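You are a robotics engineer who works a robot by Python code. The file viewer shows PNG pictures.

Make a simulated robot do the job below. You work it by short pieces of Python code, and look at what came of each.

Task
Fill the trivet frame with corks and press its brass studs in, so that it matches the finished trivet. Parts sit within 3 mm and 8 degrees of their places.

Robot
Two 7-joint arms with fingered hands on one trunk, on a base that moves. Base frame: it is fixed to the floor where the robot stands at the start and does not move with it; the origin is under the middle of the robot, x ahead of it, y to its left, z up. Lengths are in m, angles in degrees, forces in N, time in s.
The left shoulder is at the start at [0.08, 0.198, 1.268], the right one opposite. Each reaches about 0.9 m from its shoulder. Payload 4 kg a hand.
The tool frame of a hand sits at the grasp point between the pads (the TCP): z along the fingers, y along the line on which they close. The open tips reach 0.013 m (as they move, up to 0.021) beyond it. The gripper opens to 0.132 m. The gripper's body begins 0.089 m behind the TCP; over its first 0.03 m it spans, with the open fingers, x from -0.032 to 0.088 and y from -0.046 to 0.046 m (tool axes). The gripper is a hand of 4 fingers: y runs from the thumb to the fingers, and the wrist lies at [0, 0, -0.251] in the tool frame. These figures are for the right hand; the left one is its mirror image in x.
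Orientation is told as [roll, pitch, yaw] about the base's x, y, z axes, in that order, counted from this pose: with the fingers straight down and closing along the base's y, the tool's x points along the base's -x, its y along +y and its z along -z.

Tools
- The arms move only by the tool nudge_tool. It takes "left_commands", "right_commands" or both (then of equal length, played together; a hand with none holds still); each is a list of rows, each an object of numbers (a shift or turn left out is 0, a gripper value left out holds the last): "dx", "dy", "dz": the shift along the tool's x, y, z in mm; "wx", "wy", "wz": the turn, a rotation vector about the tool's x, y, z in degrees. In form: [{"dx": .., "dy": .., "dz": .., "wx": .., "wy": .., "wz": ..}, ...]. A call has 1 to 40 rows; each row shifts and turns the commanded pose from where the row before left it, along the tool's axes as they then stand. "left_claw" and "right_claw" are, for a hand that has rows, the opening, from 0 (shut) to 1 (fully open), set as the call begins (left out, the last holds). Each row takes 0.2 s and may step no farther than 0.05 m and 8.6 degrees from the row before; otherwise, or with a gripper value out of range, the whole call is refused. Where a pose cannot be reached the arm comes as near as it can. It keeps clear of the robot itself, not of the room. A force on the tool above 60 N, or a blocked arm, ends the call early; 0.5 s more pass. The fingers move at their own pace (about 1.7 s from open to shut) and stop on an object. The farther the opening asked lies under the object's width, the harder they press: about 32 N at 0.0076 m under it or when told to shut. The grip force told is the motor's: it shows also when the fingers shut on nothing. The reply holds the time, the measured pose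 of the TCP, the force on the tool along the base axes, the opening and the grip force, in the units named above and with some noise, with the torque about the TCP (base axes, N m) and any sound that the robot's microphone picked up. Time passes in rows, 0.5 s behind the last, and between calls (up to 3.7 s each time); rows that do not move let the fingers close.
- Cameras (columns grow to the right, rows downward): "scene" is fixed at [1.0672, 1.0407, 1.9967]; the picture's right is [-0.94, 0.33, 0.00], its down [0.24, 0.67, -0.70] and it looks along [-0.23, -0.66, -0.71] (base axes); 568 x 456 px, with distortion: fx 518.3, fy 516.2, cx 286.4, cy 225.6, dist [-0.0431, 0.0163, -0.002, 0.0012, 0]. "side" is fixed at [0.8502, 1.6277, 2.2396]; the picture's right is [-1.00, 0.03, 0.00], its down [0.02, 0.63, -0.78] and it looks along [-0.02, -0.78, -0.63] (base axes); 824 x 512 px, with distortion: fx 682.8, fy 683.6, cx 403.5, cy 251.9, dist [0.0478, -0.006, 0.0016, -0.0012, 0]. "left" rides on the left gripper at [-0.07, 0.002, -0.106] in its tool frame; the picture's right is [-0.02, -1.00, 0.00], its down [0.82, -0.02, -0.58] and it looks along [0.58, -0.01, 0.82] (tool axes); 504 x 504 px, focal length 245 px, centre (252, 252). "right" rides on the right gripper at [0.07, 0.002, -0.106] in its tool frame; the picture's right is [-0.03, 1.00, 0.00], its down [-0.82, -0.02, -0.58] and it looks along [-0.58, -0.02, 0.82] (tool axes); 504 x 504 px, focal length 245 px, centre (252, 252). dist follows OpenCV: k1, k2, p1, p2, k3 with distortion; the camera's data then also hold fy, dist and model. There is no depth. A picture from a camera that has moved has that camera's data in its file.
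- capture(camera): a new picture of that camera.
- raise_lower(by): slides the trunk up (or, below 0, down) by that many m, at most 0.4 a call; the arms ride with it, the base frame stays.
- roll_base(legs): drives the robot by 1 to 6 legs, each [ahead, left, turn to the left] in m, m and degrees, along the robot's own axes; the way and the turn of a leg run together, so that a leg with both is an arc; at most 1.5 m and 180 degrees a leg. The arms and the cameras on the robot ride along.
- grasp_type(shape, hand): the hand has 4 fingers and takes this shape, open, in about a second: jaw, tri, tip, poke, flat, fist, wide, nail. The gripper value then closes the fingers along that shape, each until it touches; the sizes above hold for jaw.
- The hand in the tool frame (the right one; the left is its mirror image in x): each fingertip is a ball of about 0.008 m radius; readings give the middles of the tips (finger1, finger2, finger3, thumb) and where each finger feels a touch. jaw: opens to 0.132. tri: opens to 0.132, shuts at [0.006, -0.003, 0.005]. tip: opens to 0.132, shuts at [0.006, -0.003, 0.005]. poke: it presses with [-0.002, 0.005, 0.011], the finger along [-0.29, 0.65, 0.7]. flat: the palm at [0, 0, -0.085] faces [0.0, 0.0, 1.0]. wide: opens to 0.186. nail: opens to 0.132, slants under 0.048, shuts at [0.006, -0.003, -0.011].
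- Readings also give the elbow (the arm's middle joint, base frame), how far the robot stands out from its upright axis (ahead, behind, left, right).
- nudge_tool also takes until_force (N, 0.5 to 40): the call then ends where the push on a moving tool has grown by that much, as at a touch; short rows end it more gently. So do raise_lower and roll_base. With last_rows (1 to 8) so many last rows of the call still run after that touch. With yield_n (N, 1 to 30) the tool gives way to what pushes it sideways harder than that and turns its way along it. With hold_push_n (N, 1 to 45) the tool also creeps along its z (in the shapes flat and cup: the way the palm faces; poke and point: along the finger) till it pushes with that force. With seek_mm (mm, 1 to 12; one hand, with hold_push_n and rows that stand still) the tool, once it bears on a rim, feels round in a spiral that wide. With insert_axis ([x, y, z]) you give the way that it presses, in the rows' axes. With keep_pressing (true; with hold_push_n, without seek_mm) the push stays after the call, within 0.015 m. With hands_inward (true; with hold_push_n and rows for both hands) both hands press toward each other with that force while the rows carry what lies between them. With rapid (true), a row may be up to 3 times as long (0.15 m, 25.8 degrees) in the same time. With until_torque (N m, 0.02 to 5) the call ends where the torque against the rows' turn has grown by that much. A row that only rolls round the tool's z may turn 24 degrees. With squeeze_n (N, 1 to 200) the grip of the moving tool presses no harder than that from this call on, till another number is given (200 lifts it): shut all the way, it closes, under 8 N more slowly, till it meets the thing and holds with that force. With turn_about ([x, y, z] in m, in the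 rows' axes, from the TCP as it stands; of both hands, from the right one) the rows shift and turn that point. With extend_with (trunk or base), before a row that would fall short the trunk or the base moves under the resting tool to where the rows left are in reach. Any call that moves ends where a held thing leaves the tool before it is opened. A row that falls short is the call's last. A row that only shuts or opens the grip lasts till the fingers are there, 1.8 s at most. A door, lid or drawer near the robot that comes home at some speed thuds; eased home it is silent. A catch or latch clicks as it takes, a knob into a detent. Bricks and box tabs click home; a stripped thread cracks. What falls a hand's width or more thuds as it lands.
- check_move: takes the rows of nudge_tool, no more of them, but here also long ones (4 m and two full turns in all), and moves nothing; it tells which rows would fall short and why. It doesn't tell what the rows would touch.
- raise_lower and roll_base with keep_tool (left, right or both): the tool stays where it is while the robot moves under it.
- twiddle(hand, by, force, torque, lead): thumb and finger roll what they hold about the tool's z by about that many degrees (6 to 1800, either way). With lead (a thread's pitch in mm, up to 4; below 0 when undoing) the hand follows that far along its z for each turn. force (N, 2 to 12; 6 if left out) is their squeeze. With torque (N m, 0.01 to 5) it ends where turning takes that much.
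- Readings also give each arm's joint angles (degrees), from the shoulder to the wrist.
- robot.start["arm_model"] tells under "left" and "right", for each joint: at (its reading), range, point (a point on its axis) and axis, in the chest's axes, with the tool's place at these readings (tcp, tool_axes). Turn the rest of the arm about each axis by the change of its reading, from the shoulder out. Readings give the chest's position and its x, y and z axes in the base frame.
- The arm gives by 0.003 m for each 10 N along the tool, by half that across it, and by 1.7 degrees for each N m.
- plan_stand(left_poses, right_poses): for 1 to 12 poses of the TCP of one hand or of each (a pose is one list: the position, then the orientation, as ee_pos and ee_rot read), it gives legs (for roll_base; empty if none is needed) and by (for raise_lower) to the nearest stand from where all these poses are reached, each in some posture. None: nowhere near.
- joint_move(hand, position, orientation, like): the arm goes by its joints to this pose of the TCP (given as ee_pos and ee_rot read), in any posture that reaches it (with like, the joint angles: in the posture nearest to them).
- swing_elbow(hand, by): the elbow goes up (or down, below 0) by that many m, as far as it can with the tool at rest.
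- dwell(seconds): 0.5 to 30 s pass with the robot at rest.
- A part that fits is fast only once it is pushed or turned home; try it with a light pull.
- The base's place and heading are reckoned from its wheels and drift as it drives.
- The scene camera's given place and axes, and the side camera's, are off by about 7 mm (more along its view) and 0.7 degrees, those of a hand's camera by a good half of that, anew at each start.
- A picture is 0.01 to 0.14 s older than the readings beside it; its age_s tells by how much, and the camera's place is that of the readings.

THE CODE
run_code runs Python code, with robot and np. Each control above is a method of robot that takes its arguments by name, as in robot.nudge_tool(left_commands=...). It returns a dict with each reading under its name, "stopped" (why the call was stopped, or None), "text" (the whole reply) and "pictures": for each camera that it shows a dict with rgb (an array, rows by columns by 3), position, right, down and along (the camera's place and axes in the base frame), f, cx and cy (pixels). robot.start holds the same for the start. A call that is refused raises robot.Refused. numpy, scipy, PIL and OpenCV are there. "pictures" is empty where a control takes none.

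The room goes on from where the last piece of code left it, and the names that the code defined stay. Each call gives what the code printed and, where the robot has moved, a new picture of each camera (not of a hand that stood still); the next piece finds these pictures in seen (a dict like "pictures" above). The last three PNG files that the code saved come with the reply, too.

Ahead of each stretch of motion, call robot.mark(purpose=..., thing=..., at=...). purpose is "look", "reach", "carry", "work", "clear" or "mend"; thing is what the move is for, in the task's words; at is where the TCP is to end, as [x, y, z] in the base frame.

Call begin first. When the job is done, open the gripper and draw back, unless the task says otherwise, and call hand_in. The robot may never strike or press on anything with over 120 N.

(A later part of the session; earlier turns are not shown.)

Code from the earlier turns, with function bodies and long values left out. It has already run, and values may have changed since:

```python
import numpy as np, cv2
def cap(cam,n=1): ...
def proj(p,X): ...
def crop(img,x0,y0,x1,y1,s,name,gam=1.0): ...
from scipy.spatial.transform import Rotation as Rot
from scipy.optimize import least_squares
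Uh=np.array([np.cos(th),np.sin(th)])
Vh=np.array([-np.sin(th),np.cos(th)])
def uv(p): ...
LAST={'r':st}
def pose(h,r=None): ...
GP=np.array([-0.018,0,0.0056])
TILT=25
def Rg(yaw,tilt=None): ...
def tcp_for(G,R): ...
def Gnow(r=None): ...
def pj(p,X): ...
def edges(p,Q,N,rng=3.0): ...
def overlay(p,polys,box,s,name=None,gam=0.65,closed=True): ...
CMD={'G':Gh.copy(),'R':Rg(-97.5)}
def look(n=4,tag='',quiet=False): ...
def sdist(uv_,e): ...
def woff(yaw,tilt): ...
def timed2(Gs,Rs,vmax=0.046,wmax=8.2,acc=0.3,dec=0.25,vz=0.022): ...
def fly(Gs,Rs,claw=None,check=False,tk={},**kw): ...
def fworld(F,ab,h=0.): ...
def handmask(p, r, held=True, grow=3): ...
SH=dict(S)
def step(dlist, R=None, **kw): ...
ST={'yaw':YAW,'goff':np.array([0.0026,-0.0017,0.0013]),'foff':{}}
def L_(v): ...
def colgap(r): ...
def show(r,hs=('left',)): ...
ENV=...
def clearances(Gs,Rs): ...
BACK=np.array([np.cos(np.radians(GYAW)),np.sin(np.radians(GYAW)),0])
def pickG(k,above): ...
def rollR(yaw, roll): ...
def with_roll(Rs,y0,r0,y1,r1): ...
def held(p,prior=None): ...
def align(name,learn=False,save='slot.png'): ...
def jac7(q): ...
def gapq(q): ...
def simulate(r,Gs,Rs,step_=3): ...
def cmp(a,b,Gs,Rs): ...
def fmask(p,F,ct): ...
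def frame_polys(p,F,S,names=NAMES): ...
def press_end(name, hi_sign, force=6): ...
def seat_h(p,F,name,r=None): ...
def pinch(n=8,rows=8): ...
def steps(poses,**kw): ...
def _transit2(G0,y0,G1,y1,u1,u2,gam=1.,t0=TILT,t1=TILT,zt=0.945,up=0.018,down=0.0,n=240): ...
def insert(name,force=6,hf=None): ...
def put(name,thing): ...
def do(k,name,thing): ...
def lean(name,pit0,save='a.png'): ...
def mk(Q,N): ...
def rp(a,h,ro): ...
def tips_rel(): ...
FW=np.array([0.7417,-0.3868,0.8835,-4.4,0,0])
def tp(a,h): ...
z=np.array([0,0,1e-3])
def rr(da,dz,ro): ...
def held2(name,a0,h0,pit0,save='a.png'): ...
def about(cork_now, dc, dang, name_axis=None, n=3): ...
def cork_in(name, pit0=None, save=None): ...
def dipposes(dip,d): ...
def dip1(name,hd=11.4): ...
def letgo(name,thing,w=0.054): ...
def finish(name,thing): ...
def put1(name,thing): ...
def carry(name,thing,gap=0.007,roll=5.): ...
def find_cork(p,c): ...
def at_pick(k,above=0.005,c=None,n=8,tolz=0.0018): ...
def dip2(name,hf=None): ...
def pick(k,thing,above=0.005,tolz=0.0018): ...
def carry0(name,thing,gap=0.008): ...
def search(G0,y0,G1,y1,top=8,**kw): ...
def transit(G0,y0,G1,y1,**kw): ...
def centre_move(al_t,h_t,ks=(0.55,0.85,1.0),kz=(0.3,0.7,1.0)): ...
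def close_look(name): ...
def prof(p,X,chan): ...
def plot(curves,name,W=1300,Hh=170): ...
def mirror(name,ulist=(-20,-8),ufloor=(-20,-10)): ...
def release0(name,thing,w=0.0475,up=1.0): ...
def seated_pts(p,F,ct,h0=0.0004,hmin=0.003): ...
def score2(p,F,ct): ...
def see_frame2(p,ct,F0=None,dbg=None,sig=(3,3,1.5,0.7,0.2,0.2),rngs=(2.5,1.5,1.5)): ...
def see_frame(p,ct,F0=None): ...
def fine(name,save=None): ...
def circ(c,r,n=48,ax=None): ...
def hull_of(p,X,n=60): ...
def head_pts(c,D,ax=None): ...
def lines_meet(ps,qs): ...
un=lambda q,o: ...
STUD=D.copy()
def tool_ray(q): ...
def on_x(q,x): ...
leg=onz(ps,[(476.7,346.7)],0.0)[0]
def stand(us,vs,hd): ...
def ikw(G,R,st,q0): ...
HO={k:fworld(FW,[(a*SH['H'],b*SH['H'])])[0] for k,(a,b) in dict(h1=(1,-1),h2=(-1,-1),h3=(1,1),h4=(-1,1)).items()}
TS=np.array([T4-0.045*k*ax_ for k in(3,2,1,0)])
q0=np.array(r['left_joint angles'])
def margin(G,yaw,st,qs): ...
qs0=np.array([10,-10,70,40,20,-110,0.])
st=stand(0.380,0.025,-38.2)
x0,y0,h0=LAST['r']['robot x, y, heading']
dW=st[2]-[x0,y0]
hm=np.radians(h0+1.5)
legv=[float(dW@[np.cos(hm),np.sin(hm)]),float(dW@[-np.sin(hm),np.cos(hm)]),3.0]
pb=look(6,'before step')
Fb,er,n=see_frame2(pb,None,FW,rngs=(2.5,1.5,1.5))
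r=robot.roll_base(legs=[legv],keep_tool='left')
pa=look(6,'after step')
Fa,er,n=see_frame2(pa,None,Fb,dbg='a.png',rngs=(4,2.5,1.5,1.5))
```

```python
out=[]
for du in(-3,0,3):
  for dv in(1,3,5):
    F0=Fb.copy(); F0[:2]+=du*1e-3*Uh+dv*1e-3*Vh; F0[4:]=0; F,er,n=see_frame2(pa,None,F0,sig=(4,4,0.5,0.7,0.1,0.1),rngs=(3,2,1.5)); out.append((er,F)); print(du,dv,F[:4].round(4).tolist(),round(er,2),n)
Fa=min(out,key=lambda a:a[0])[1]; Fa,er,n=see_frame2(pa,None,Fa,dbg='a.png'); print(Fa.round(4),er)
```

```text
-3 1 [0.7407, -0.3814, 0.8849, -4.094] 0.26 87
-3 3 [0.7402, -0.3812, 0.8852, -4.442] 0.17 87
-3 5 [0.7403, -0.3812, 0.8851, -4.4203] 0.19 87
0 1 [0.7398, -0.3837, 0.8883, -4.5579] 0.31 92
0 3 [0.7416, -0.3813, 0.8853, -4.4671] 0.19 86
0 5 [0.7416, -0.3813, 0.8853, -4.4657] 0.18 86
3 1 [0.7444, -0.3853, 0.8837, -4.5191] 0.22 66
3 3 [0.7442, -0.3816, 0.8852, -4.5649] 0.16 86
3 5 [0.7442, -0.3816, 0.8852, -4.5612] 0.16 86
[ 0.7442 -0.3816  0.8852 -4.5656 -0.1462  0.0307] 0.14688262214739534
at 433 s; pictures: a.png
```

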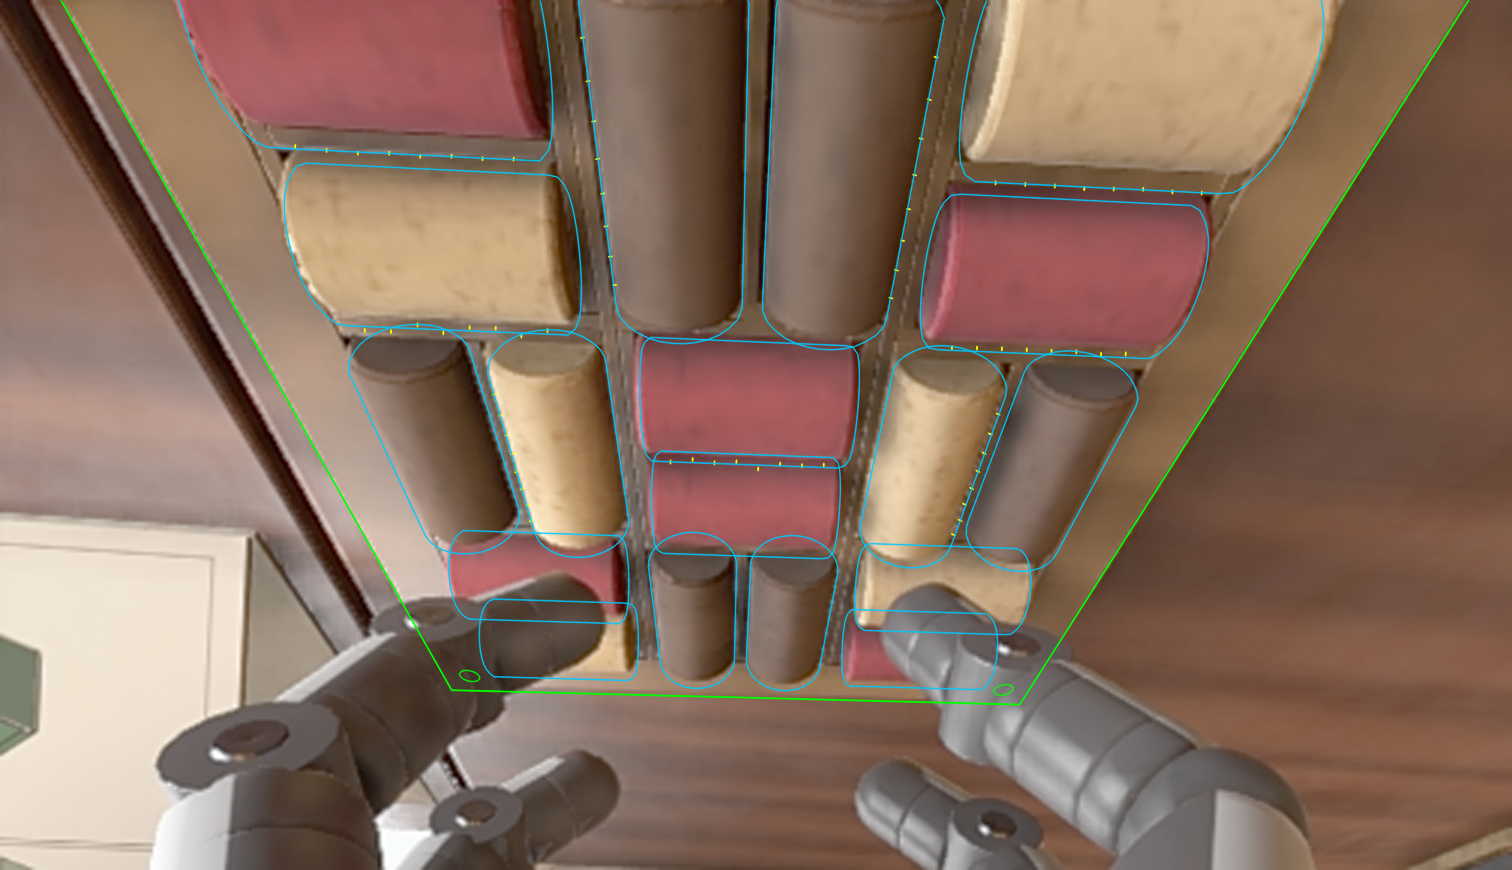

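```python
FW[:]=[0.7403,-0.3812,0.8845,-4.44,0,0]; DR=np.array([-0.0012,0.0038,0]); TS=TS+DR
r=LAST['r']; SHO=np.array(r['chest position'])+np.array(r['chest axes']).T@[0.0765,0.1967,0]; print('shoulder',SHO.round(3),uv(SHO).round(3))
CMD['G'],CMD['R']=Gnow(),Rg(-184.2); ST['yaw']=-184.2; ST['roll']=0.
print(np.degrees(Rot.from_matrix(pose('left')[1]@CMD['R'].T).as_rotvec()).round(2))
def _polar(G0,y0,G1,y1,bump,sp,gam,t0=TILT,t1=TILT,zt=0.945,up=0.016,down=0.0,n=200):
    s=np.linspace(0,1,n); g=s**gam if gam>=1 else 1-(1-s)**(1/gam); g=0.15*s+0.85*g; yaw=y0+(y1-y0)*g; tl=t0+(t1-t0)*s
    A=(G0+woff(y0,t0)-SHO)[:2]; B=(G1+woff(y1,t1)-SHO)[:2]; th=np.arctan2(A[1],A[0])+(np.arctan2(B[1],B[0])-np.arctan2(A[1],A[0]))*s
    rr_=np.linalg.norm(A)*(1-s)+np.linalg.norm(B)*s+bump*np.sin(np.pi*s**(np.log(.5)/np.log(sp)))
    Wp=SHO[:2]+rr_[:,None]*np.c_[np.cos(th),np.sin(th)]; Rs=[Rg(y,t) for y,t in zip(yaw,tl)]; w0=np.array([0,0,-0.251])-GP
    Gs=np.array([np.r_[w-(R@w0)[:2],0] for w,R in zip(Wp,Rs)]); L_=np.r_[0,np.cumsum(np.linalg.norm(np.diff(Gs,axis=0),axis=1))]; za,zb=G0[2]+up,G1[2]+down
    q=lambda d,l: np.sqrt(1-(1-np.clip(d/l,0,1))**2)
    Gs[:,2]=zt-(zt-za)*(1-q(L_,0.05))-(zt-zb)*(1-q(L_[-1]-L_,0.06)); Gs=list(Gs)
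    if up>0: Gs=[np.array(G0,float)]+Gs; Rs=[Rs[0]]+Rs
    if down>0: Gs=Gs+[np.array(G1,float)]; Rs=Rs+[Rs[-1]]
    return np.array(Gs),np.array(Rs),L_[-1]
def transit(G0,y0,G1,y1,**kw):
    best=None; need=min(0.033,clearances([G0],[Rg(y0)])[0]-0.002,clearances([G1],[Rg(y1)])[0]-0.002)
    for gam in(1,1.7,0.6):
      for sp in(0.33,0.5,0.67):
        for bump in np.arange(-0.10,0.081,0.015):
            Gs,Rs,ln=_polar(G0,y0,G1,y1,bump,sp,gam,n=60,**kw); sh,rm=clearances(Gs,Rs)
            if sh<need-0.008 or rm<0.26: continue
            qs=simulate(LAST['r'],Gs,Rs,4); g=np.array([gapq(q) for q in qs]); gp=g.min(); nr=len(timed2(Gs,Rs))
            sc=2*min(gp-0.035,0)+3*min(gp-0.02,0)+3*min(sh-need,0)-0.03*ln-0.0012*nr-0.002*max(qs[:,2].max()-91,0)
            if best is None or sc>best[0]: best=(sc,bump,sp,gam,sh,gp,nr,qs[:,2].max(),np.abs(qs[:,5]).max())
    print('path: bump %.3f at %.2f turn %.1f shelf gap %.3f column gap %.3f rows %d J3max %.0f J6max %.0f'%best[1:])
    if best[4]<min(0.025,need-0.003) or best[5]<0.018: raise RuntimeError('tight path')
    return _polar(G0,y0,G1,y1,*best[1:4],**kw)[:2]
Gs,Rs=transit(CMD['G'],ST['yaw'],TS[3]+[0,0,0.03],-98.15,up=0,down=0.005)
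robot.mark(purpose='reach',thing='brass stud',at=L_(tcp_for(TS[3],Rg(-98.15))))
r=robot.grasp_type(shape='nail',hand='left'); show(r); print(r['left_fingertips'])
```

```text
shoulder [ 0.38  -0.013  1.311] [0.379 0.03 ]
[ 0.08 -0.21  0.04]
path: bump -0.025 at 0.33 turn 0.6 shelf gap 0.050 column gap 0.041 rows 18 J3max 88 J6max 124
t 434.1 left [0.7426, -0.3813, 0.9598] [-0.1, 25.2, 175.8] F [0.3, -0.4, -1.0] w 0.1246 g 0.2 q [-17.2, -10.1, 78.5, 41.7, 18.4, -114.2, -5.4]
[[-0.0177, 0.0729, 0.006], [0.0179, 0.0731, 0.0061], [0.0182, -0.0729, 0.0055], [-0.0187, -0.0724, 0.006]]
at 434 s; pictures: scene, left, side
```

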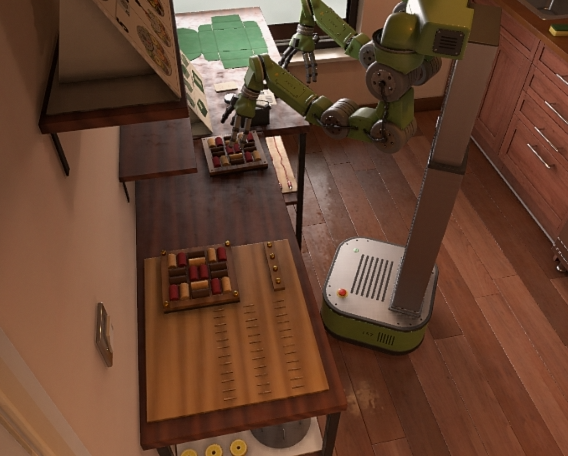

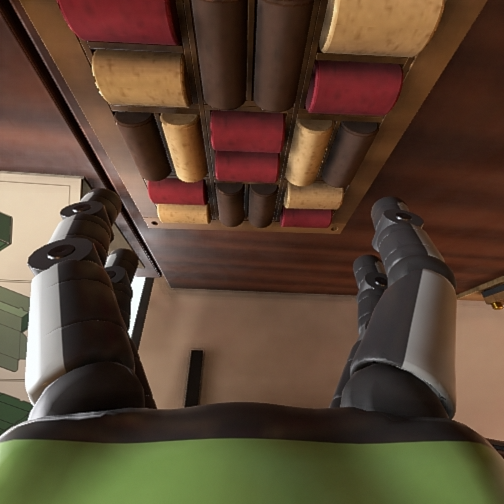

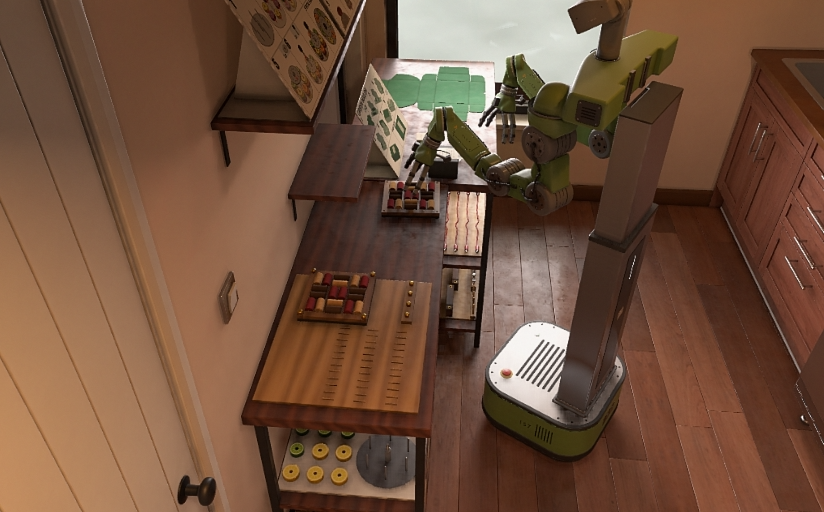

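```python
pf=look(6,'open over frame',quiet=True); Ff,er,n=see_frame2(pf,None,FW); print(Ff.round(4),er,n)
G1=TS[3]+[0,0,0.013]; Gs,Rs=transit(CMD['G'],ST['yaw'],G1,-98.15,up=0,down=0.008)
r=fly(Gs,Rs,claw=0.026/0.132); ST['yaw']=-98.15; print(r['left_fingertips'],'column gap',colgap(r))
p=look(10,'over t4'); overlay(p,[pj(p,circ(TS[k]-[0,0,h],rr_)) for k in range(4) for h,rr_ in((0,STUD[1]),(STUD[3],STUD[0]))],(90,100,410,330),4,'a.png',gam=0.6)
```

```text
[ 0.7419 -0.382   0.8841 -4.6081 -0.108  -0.028 ] 0.21154777304554204 87
path: bump -0.025 at 0.33 turn 0.6 shelf gap 0.050 column gap 0.041 rows 19 J3max 88 J6max 124
t 438.4 left [0.7844, 0.2376, 0.9146] [0.3, 25.0, -98.3] F [-0.2, 0.6, -0.1] w 0.0255 g 0.0 q [58.4, -20.1, 79.0, 45.6, 14.8, -111.6, 4.4]
[[-0.0189, 0.0204, -0.0113], [0.0174, 0.0207, -0.0113], [0.0178, -0.0202, -0.0118], [-0.0184, -0.0212, -0.0113]] column gap 0.045805926236696194
over t4 G [0.7824 0.2238 0.9019] read-cmd [ 2.7  2.5 -3. ] [-0.04 -0.27 -0.28]
at 438 s; pictures: scene, left, side, a.png
```

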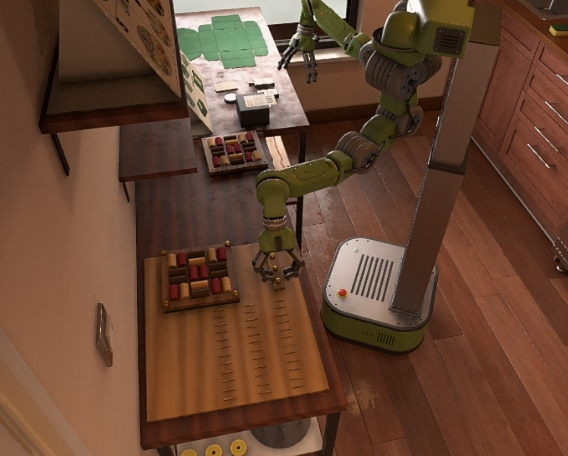

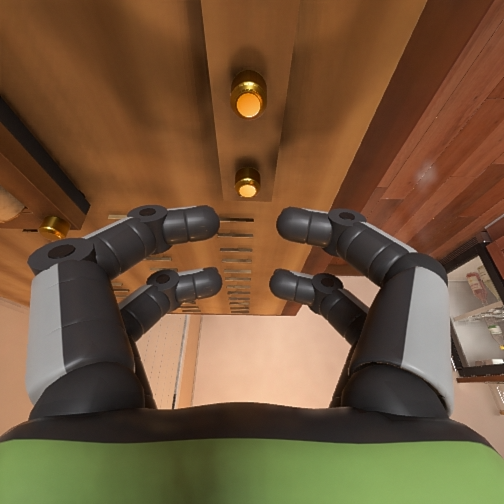

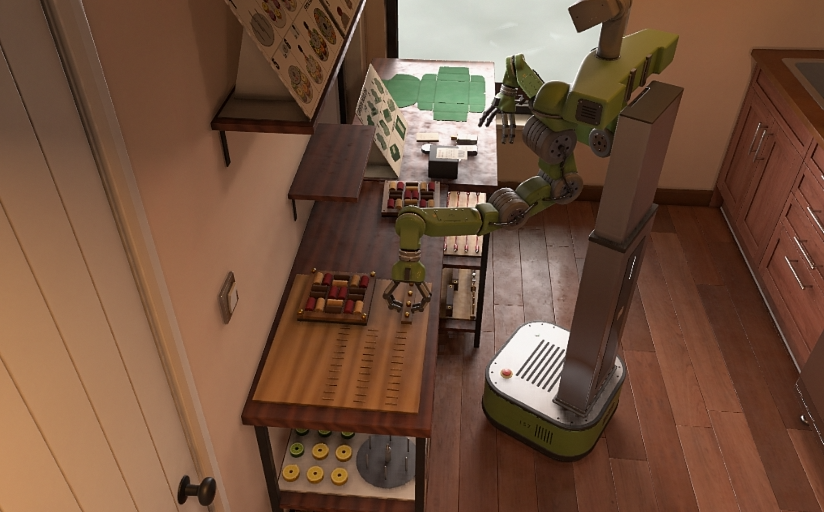

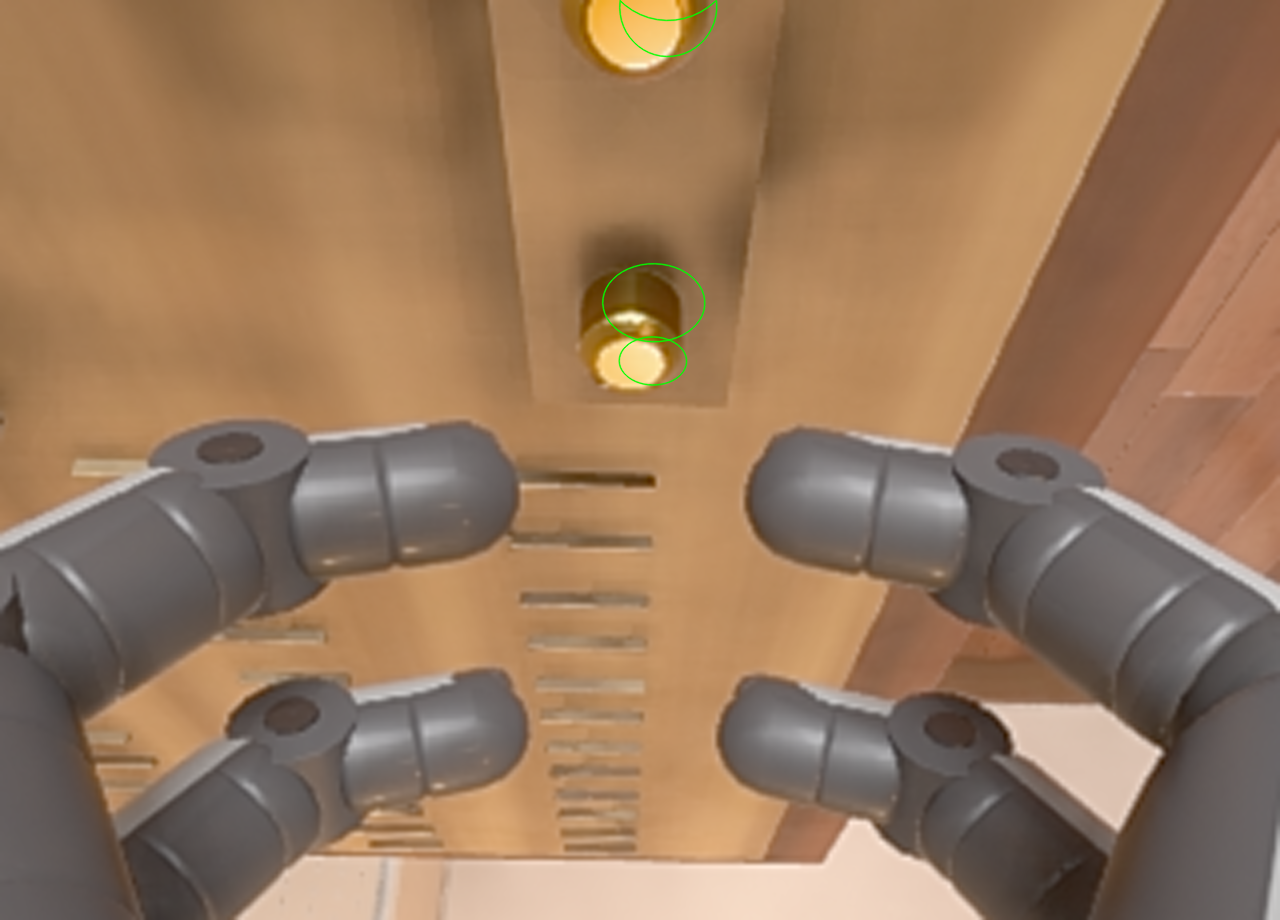

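```python
uz=lambda q:(np.array(q)+.5)/4-.5+[90,100]
for lab,q,x,ty in(('near f1 pin',(230,447),-0.027,20.4),('near thumb pin',(1028,463),-0.027,-21.2),('far f2 pin',(292,714),0.009,20.7),('far f3 pin',(950,730),0.009,-20.2)):
    X=on_x(uz(q),x)*1e3; print(lab,X.round(1),'slant',round(np.degrees(np.arctan2(abs(X[1])-abs(ty),-11.3-X[2])),1))
for lab,q in(('f2 nail corner',(503,672)),('f3 nail corner',(745,678))):
    for x in(0.0125,0.0135): print(lab,(on_x(uz(q),x)*1e3).round(1))
def fit_stud(p,c0,free=(0,1,2),sig=(4,4,1.0),rngs=(4,2.5,1.5,1.2),mask=None,ax=None,top=True):
    c=np.array(c0,float); free=list(free); ci=c.copy(); sig=np.array(sig)[:len(free)]
    for rng in rngs:
        Q,N=hull_of(p,head_pts(c,STUD,ax),48)
        if mask is not None: m=mask(Q,N); Q,N=Q[m],N[m]
        e,g=edges(p,Q,N,rng); w=np.minimum(g/.06,1); w=w*np.where(N[:,1]>0.45,0.25,1)
        Q2,N2=hull_of(p,circ(c,STUD[1],ax=ax),24); e2,g2=edges(p,Q2,N2,rng); w2=np.minimum(g2/.06,1)*0.6*top
        def f(d):
            cc=c.copy(); cc[free]+=d*1e-3; return np.r_[w*sdist(pj(p,head_pts(cc,STUD,ax)),e),w2*sdist(pj(p,circ(cc,STUD[1],ax=ax)),e2),(cc-ci)[free]*1e3/sig]
        s=least_squares(f,np.zeros(len(free)),loss='soft_l1',f_scale=0.3,jac=lambda d:np.array([(f(d+0.02*np.eye(len(d))[i])-f(d))/0.02 for i in range(len(d))]).T,max_nfev=15); c[free]+=s.x*1e-3
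    return c,np.median(np.abs(s.fun))
def stud_polys(p,c,ax=None,col=(0,255,0)):
    a=np.array([0,0,1.]) if ax is None else ax
    return [(hull_of(p,head_pts(c,STUD,ax))[0],col),(pj(p,circ(c,STUD[1],ax=ax)),col)]
cs=[]
for k in(2,3):
    c,er=fit_stud(p,TS[k]+[0.003,0.0005,0]); cs.append(c); print(k,c.round(4),((c-TS[k])*1e3).round(1),er)
overlay(p,stud_polys(p,cs[0])+stud_polys(p,cs[1]),(180,60,320,300),5,'a.png',gam=0.6)
```

```text
near f1 pin [-27.   41.  -18.8] slant 70.0
near thumb pin [-27.  -41.3 -17.6] slant 72.6
far f2 pin [  9.   41.1 -18.9] slant 69.5
far f3 pin [  9.  -40.3 -19.4] slant 68.0
f2 nail corner [12.5 16.9 -5.6]
f2 nail corner [13.5 17.1 -4.4]
f3 nail corner [ 12.5 -16.2  -5.8]
f3 nail corner [ 13.5 -16.4  -4.6]
2 [0.7766 0.1778 0.8918] [ 3.3  1.1 -0.2] 0.1087236761292587
3 [0.783  0.2228 0.8909] [ 3.3  1.5 -1. ] 0.14738382685506224
at 438 s; pictures: a.png
```

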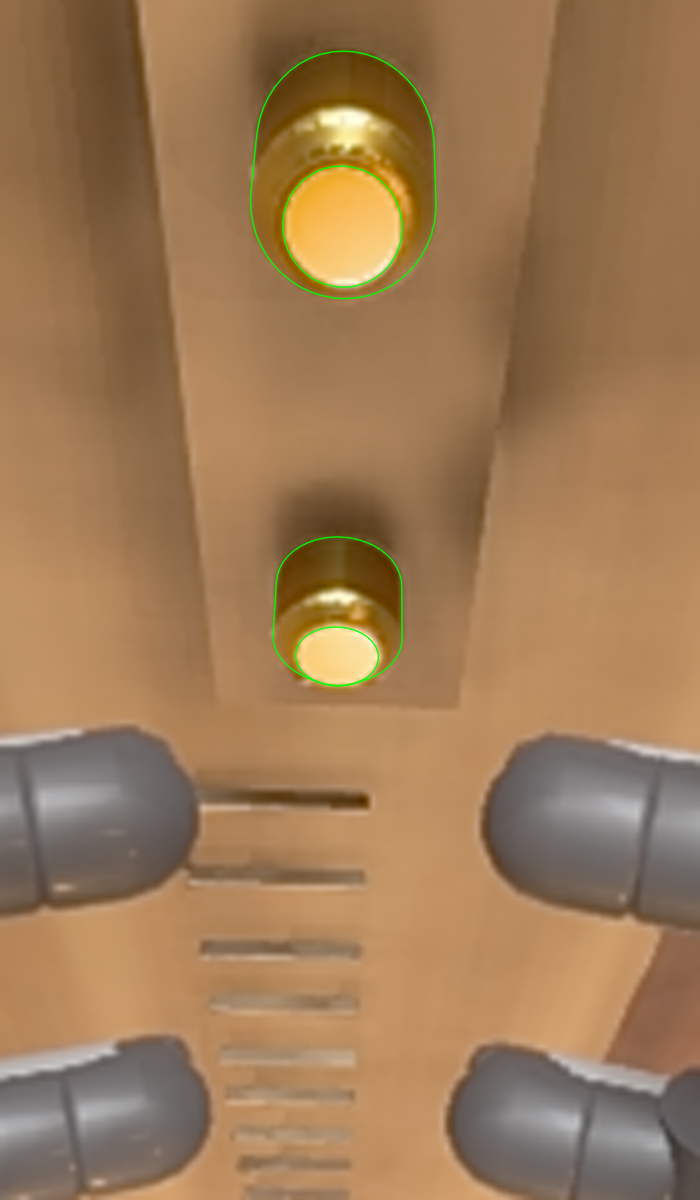

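```python
T_=tcp_for(CMD['G'],CMD['R']); GP=np.array([-0.018,0,-0.0113]); CMD['G']=T_+CMD['R']@GP
ax_=cs[1]-cs[0]; ax_[2]=0; ax_/=np.linalg.norm(ax_); TS=np.array([np.r_[cs[0][:2],0.8916]+0.045*(k-2)*ax_ for k in range(4)]); print(TS.round(4))
def move_by(e,ks,kz,**kw):
    pts=[np.r_[e[:2]*k,e[2]*m] for k,m in zip(ks,kz)]; return step(list(np.diff([np.zeros(3)]+pts,axis=0)),**kw)
e=TS[3]+[0,0,0.002]-Gnow(); print(e*1e3)
r=move_by(e,(0.35,0.75,1,1,1),(0.15,0.42,0.7,0.9,1.0),until_force=3)
def at_stud(k):
    p=look(8,'at stud'); m=handmask(p,LAST['r'],held=None,grow=0)
    c,er=fit_stud(p,TS[k],sig=(3,3,1.0)); hd=CMD['R'][:,0].copy(); hd[2]=0; hd/=np.linalg.norm(hd); d=c-p['G']
    print('stud top from pinch: ahead %.1f across %.1f up %.1f fit %.2f'%(d@hd*1e3,d@CMD['R'][:,1]*1e3,d[2]*1e3,er),c.round(4))
    overlay(p,stud_polys(p,c),(170,150,330,270),6,'a.png',gam=0.6); return c,d
c,d=at_stud(3)
```

```text
[[0.764  0.0887 0.8916]
 [0.7703 0.1332 0.8916]
 [0.7766 0.1778 0.8916]
 [0.7829 0.2223 0.8916]]
[  1.63725025   5.56977984 -23.6340089 ]
t 440.6 left [0.7836, 0.2401, 0.8905] [0.2, 24.9, -98.4] F [0.7, 0.0, -0.3] w 0.0255 g 0.1 q [59.0, -18.8, 74.4, 46.4, 13.0, -107.9, 2.9]
at stud G [0.7805 0.2192 0.8932] read-cmd [ 0.2 -0.5 -3.5] [-0.13 -0.17 -0.33]
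stud top from pinch: ahead 1.8 across 1.2 up -1.9 fit 0.16 [0.7819 0.2209 0.8912]
at 441 s; pictures: scene, left, side, a.png
```

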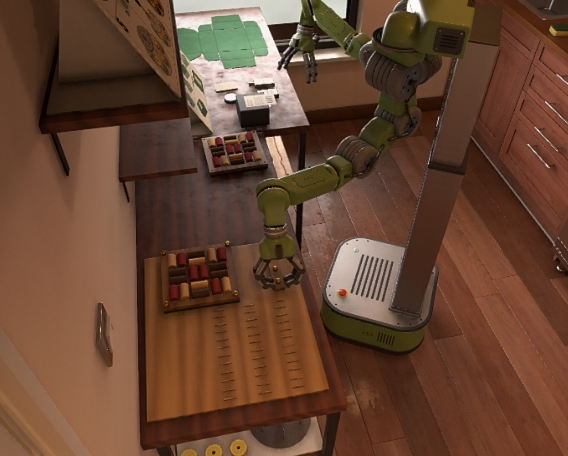

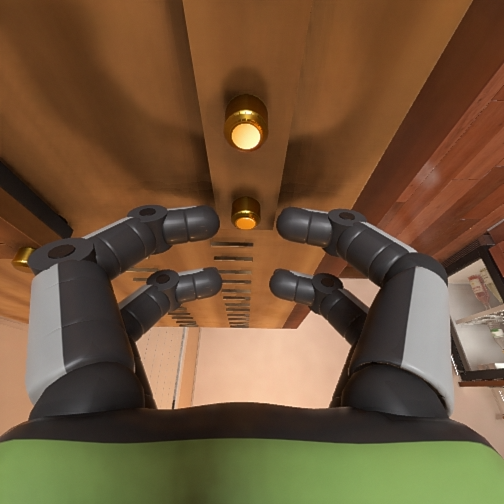

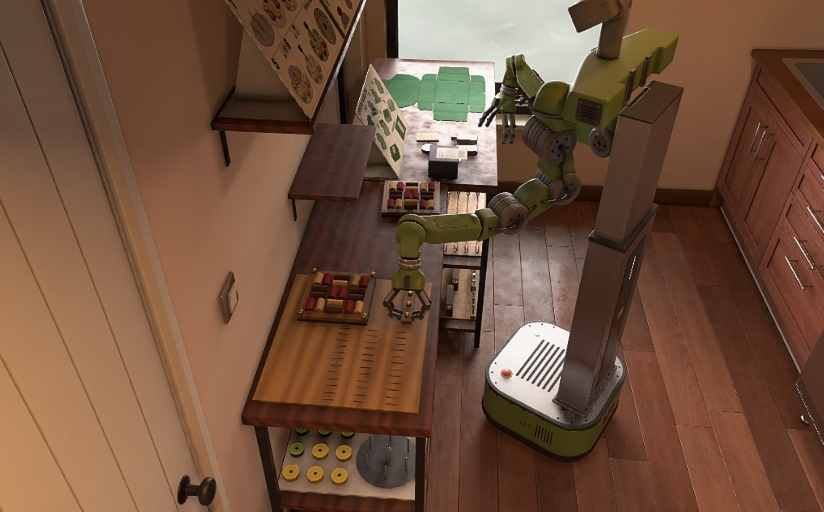

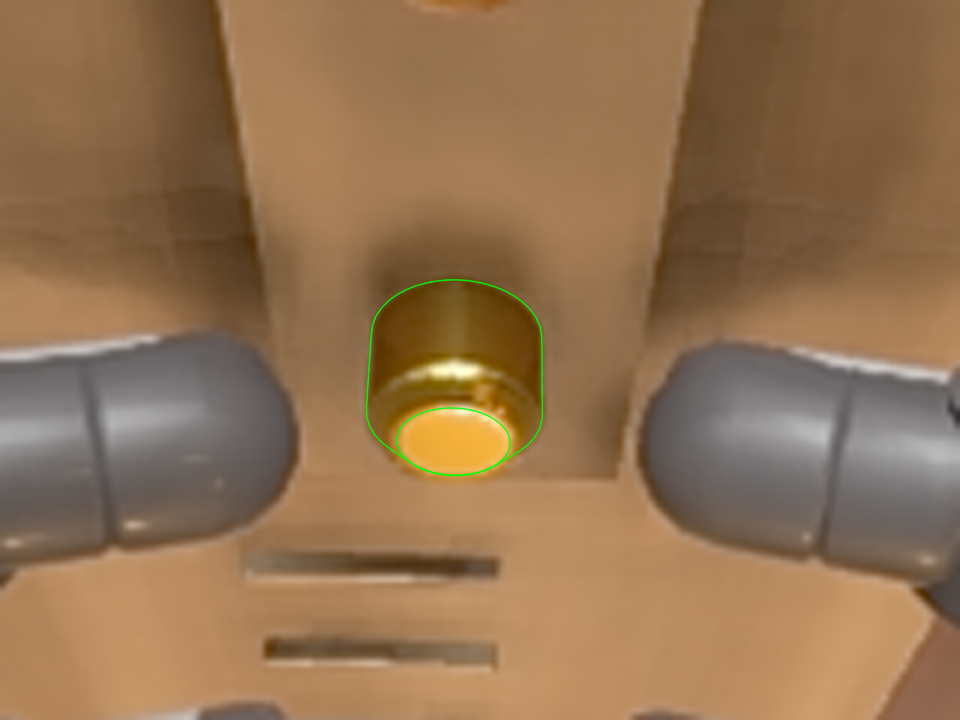

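```python
e=np.r_[d[:2],0]
r=step([0.7*e-0.3*z,0.3*e-0.6*z]+[-0.6*z]*7,until_force=2.5,left_claw=0.020/0.132); print(r['left_fingertips'],r.get('left_touch'))
c,d=at_stud(3)
```

```text
t 443.2 STOPPED stopped in row 9 (left hand): the force on the tool changed by as much as was asked; the commanded pose now lies on the row's line, as far along as the tool got left [0.785, 0.2403, 0.8885] [0.2, 24.9, -98.4] F [-0.4, 0.4, 1.1] w 0.0199 g 0.1 q [59.0, -18.4, 74.0, 46.0, 12.9, -107.5, 2.8]
[[-0.0183, 0.0176, -0.0103], [0.0179, 0.0179, -0.0107], [0.018, -0.0178, -0.0112], [-0.0194, -0.0182, -0.0107]] [[-0.0225, 0.0126, -0.0032], None, None, [-0.0228, -0.0132, -0.0033]]
at stud G [0.7819 0.2194 0.8912] read-cmd [ 0.2 -0.5 -3.5] [-0.13 -0.17 -0.33]
stud top from pinch: ahead 1.0 across 0.2 up 0.1 fit 0.17 [0.7822 0.2204 0.8913]
at 443 s; pictures: scene, left, side, a.png
```

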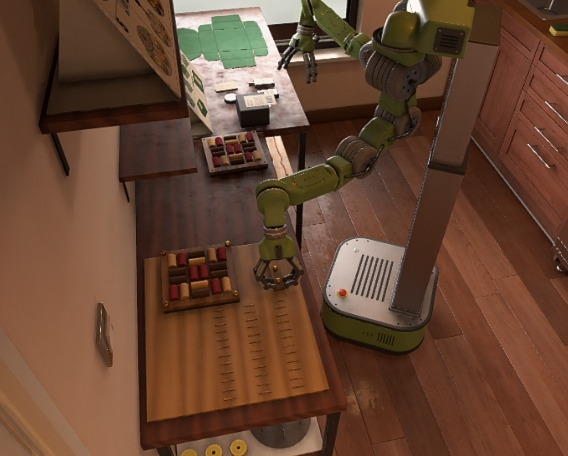

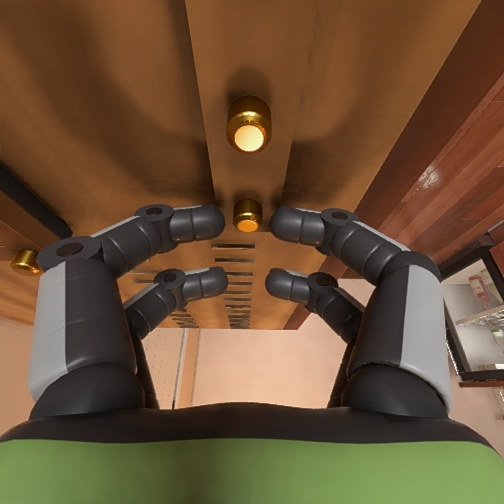

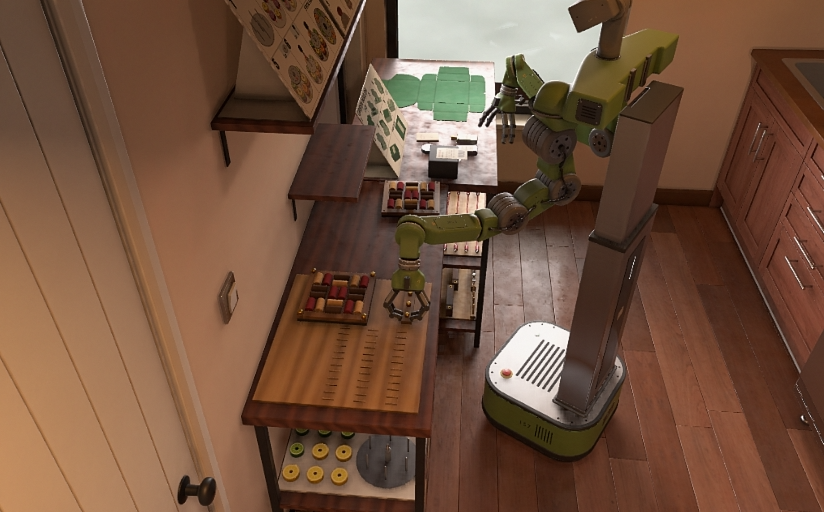

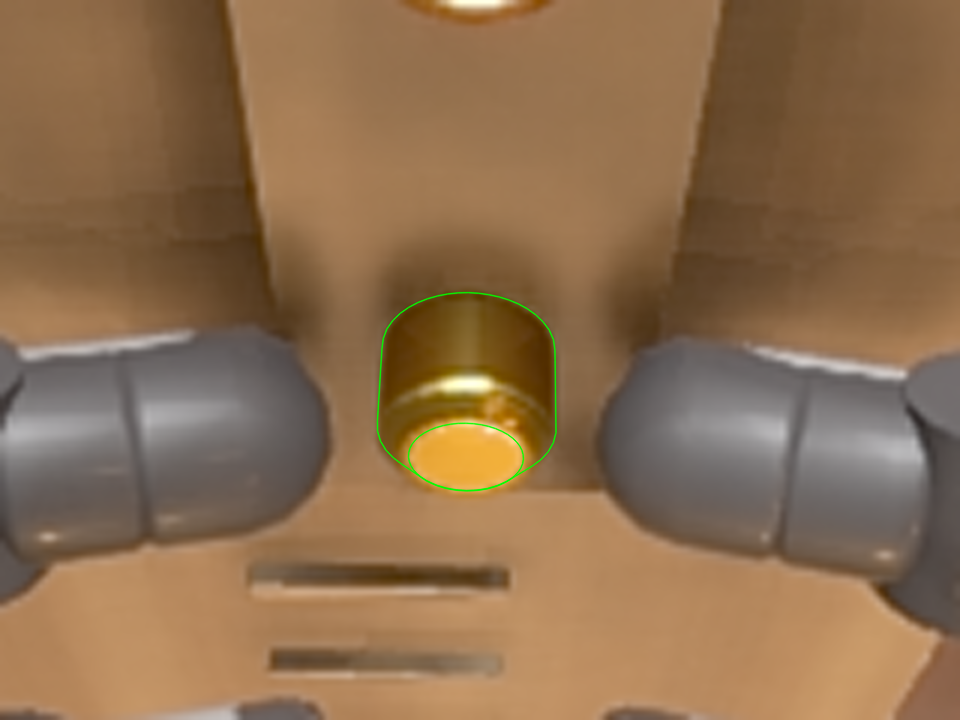

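```python
r=step([-0.6*z+0.4e-3*BACK*0,-0.6*z]); print(r['left_fingertips'],r.get('left_touch'))
r=pinch(8,4); print(r['left_fingertips'],r.get('left_touch'))
c,d=at_stud(3)
```

```text
t 444.1 left [0.7847, 0.2411, 0.8878] [0.2, 24.9, -98.4] F [-0.9, -0.6, 3.0] w 0.0205 g 0.1 q [58.9, -18.4, 73.9, 46.0, 12.8, -107.4, 2.9]
[[-0.0183, 0.0185, -0.0125], [0.0179, 0.0179, -0.0107], [0.018, -0.0178, -0.0112], [-0.0183, -0.0179, -0.0107]] [[-0.0231, 0.0135, -0.0041], None, None, [-0.023, -0.0118, -0.0046]]
t 445.4 left [0.7852, 0.2411, 0.8877] [0.2, 24.9, -98.4] F [-0.5, 1.1, 2.3] w 0.0063 g 7.7 q [58.9, -18.3, 73.8, 45.9, 12.8, -107.3, 2.9]
[[-0.0177, 0.0116, -0.0109], [0.0182, 0.0058, -0.0122], [0.018, -0.0059, -0.0119], [-0.0196, -0.0136, -0.0124]] [[-0.0177, 0.0065, -0.0109], None, None, [-0.0201, -0.0079, -0.0094]]
at stud G [0.7821 0.2202 0.8904] read-cmd [ 0.4  0.3 -3.1] [-0.13 -0.17 -0.33]
stud top from pinch: ahead 4.0 across -0.8 up -0.4 fit 0.23 [0.7819 0.2243 0.89  ]
at 445 s; pictures: scene, left, side, a.png
```

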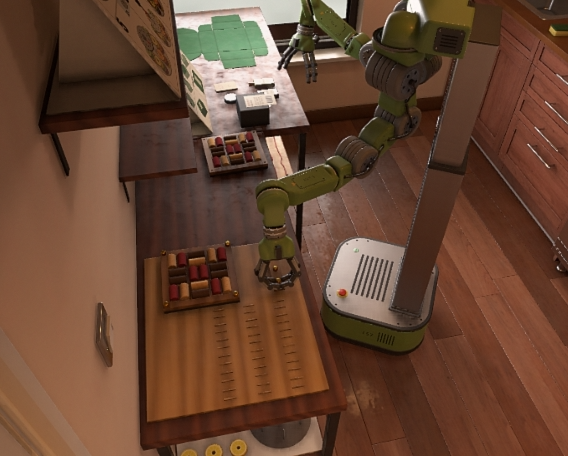

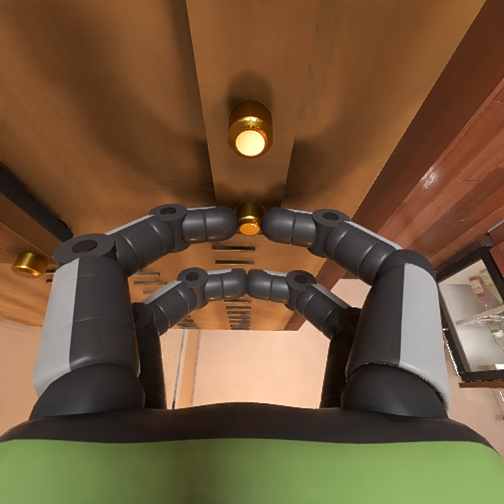

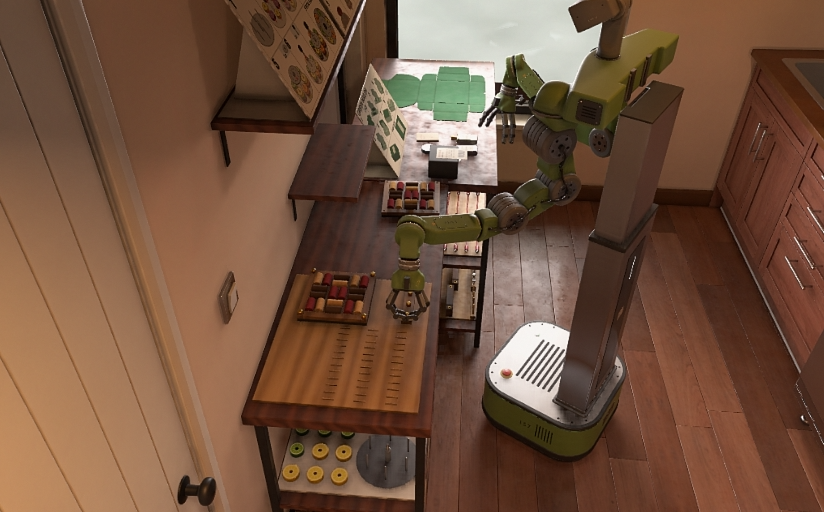

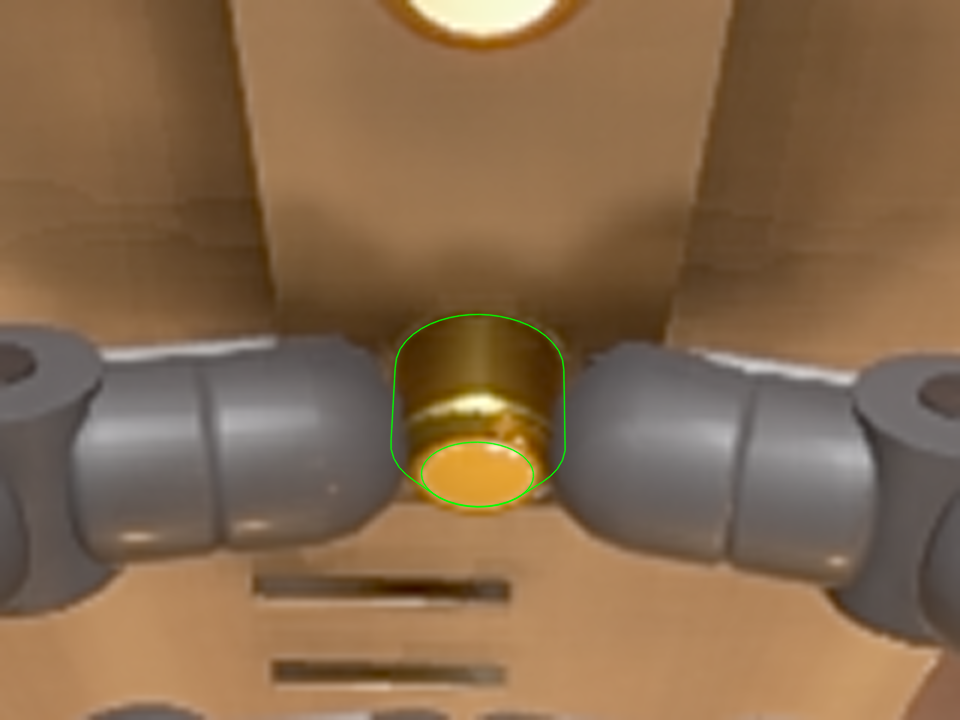

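```python
robot.mark(purpose='carry',thing='brass stud',at=L_(tcp_for(fworld(FW,[(SH['H'],SH['H'])],0.012)[0],Rg(-172))))
r=step([3*z,5*z,7*z,7*z,4*z],until_force=8); print(r['left_fingertips'],r.get('left_touch'))
p=look(12,'lifted t4'); overlay(p,[],(190,160,310,260),9,'a.png',gam=0.6)
ps=cap('side',8); c=proj(ps,[p['G']])[0]; crop(ps['f32'],int(c[0]-35),int(c[1]-25),int(c[0]+35),int(c[1]+30),12,'b.png',gam=0.6)
```

```text
t 447.0 left [0.7849, 0.2421, 0.9121] [0.1, 25.0, -97.9] F [0.0, -1.0, -0.4] w 0.005 g 3.6 q [59.0, -18.6, 77.1, 46.1, 14.9, -111.7, 4.2]
[[-0.0183, 0.0111, -0.0108], [0.0179, 0.0062, -0.0108], [0.0183, -0.006, -0.0113], [-0.0189, -0.0142, -0.0117]] [[-0.0167, 0.0052, -0.0098], None, None, [-0.0186, -0.0077, -0.0097]]
lifted t4 G [0.782  0.2212 0.9147] read-cmd [ 0.3  1.3 -4.7] [-0.01 -0.09  0.21]
at 447 s; pictures: scene, left, side, a.png, b.png
```

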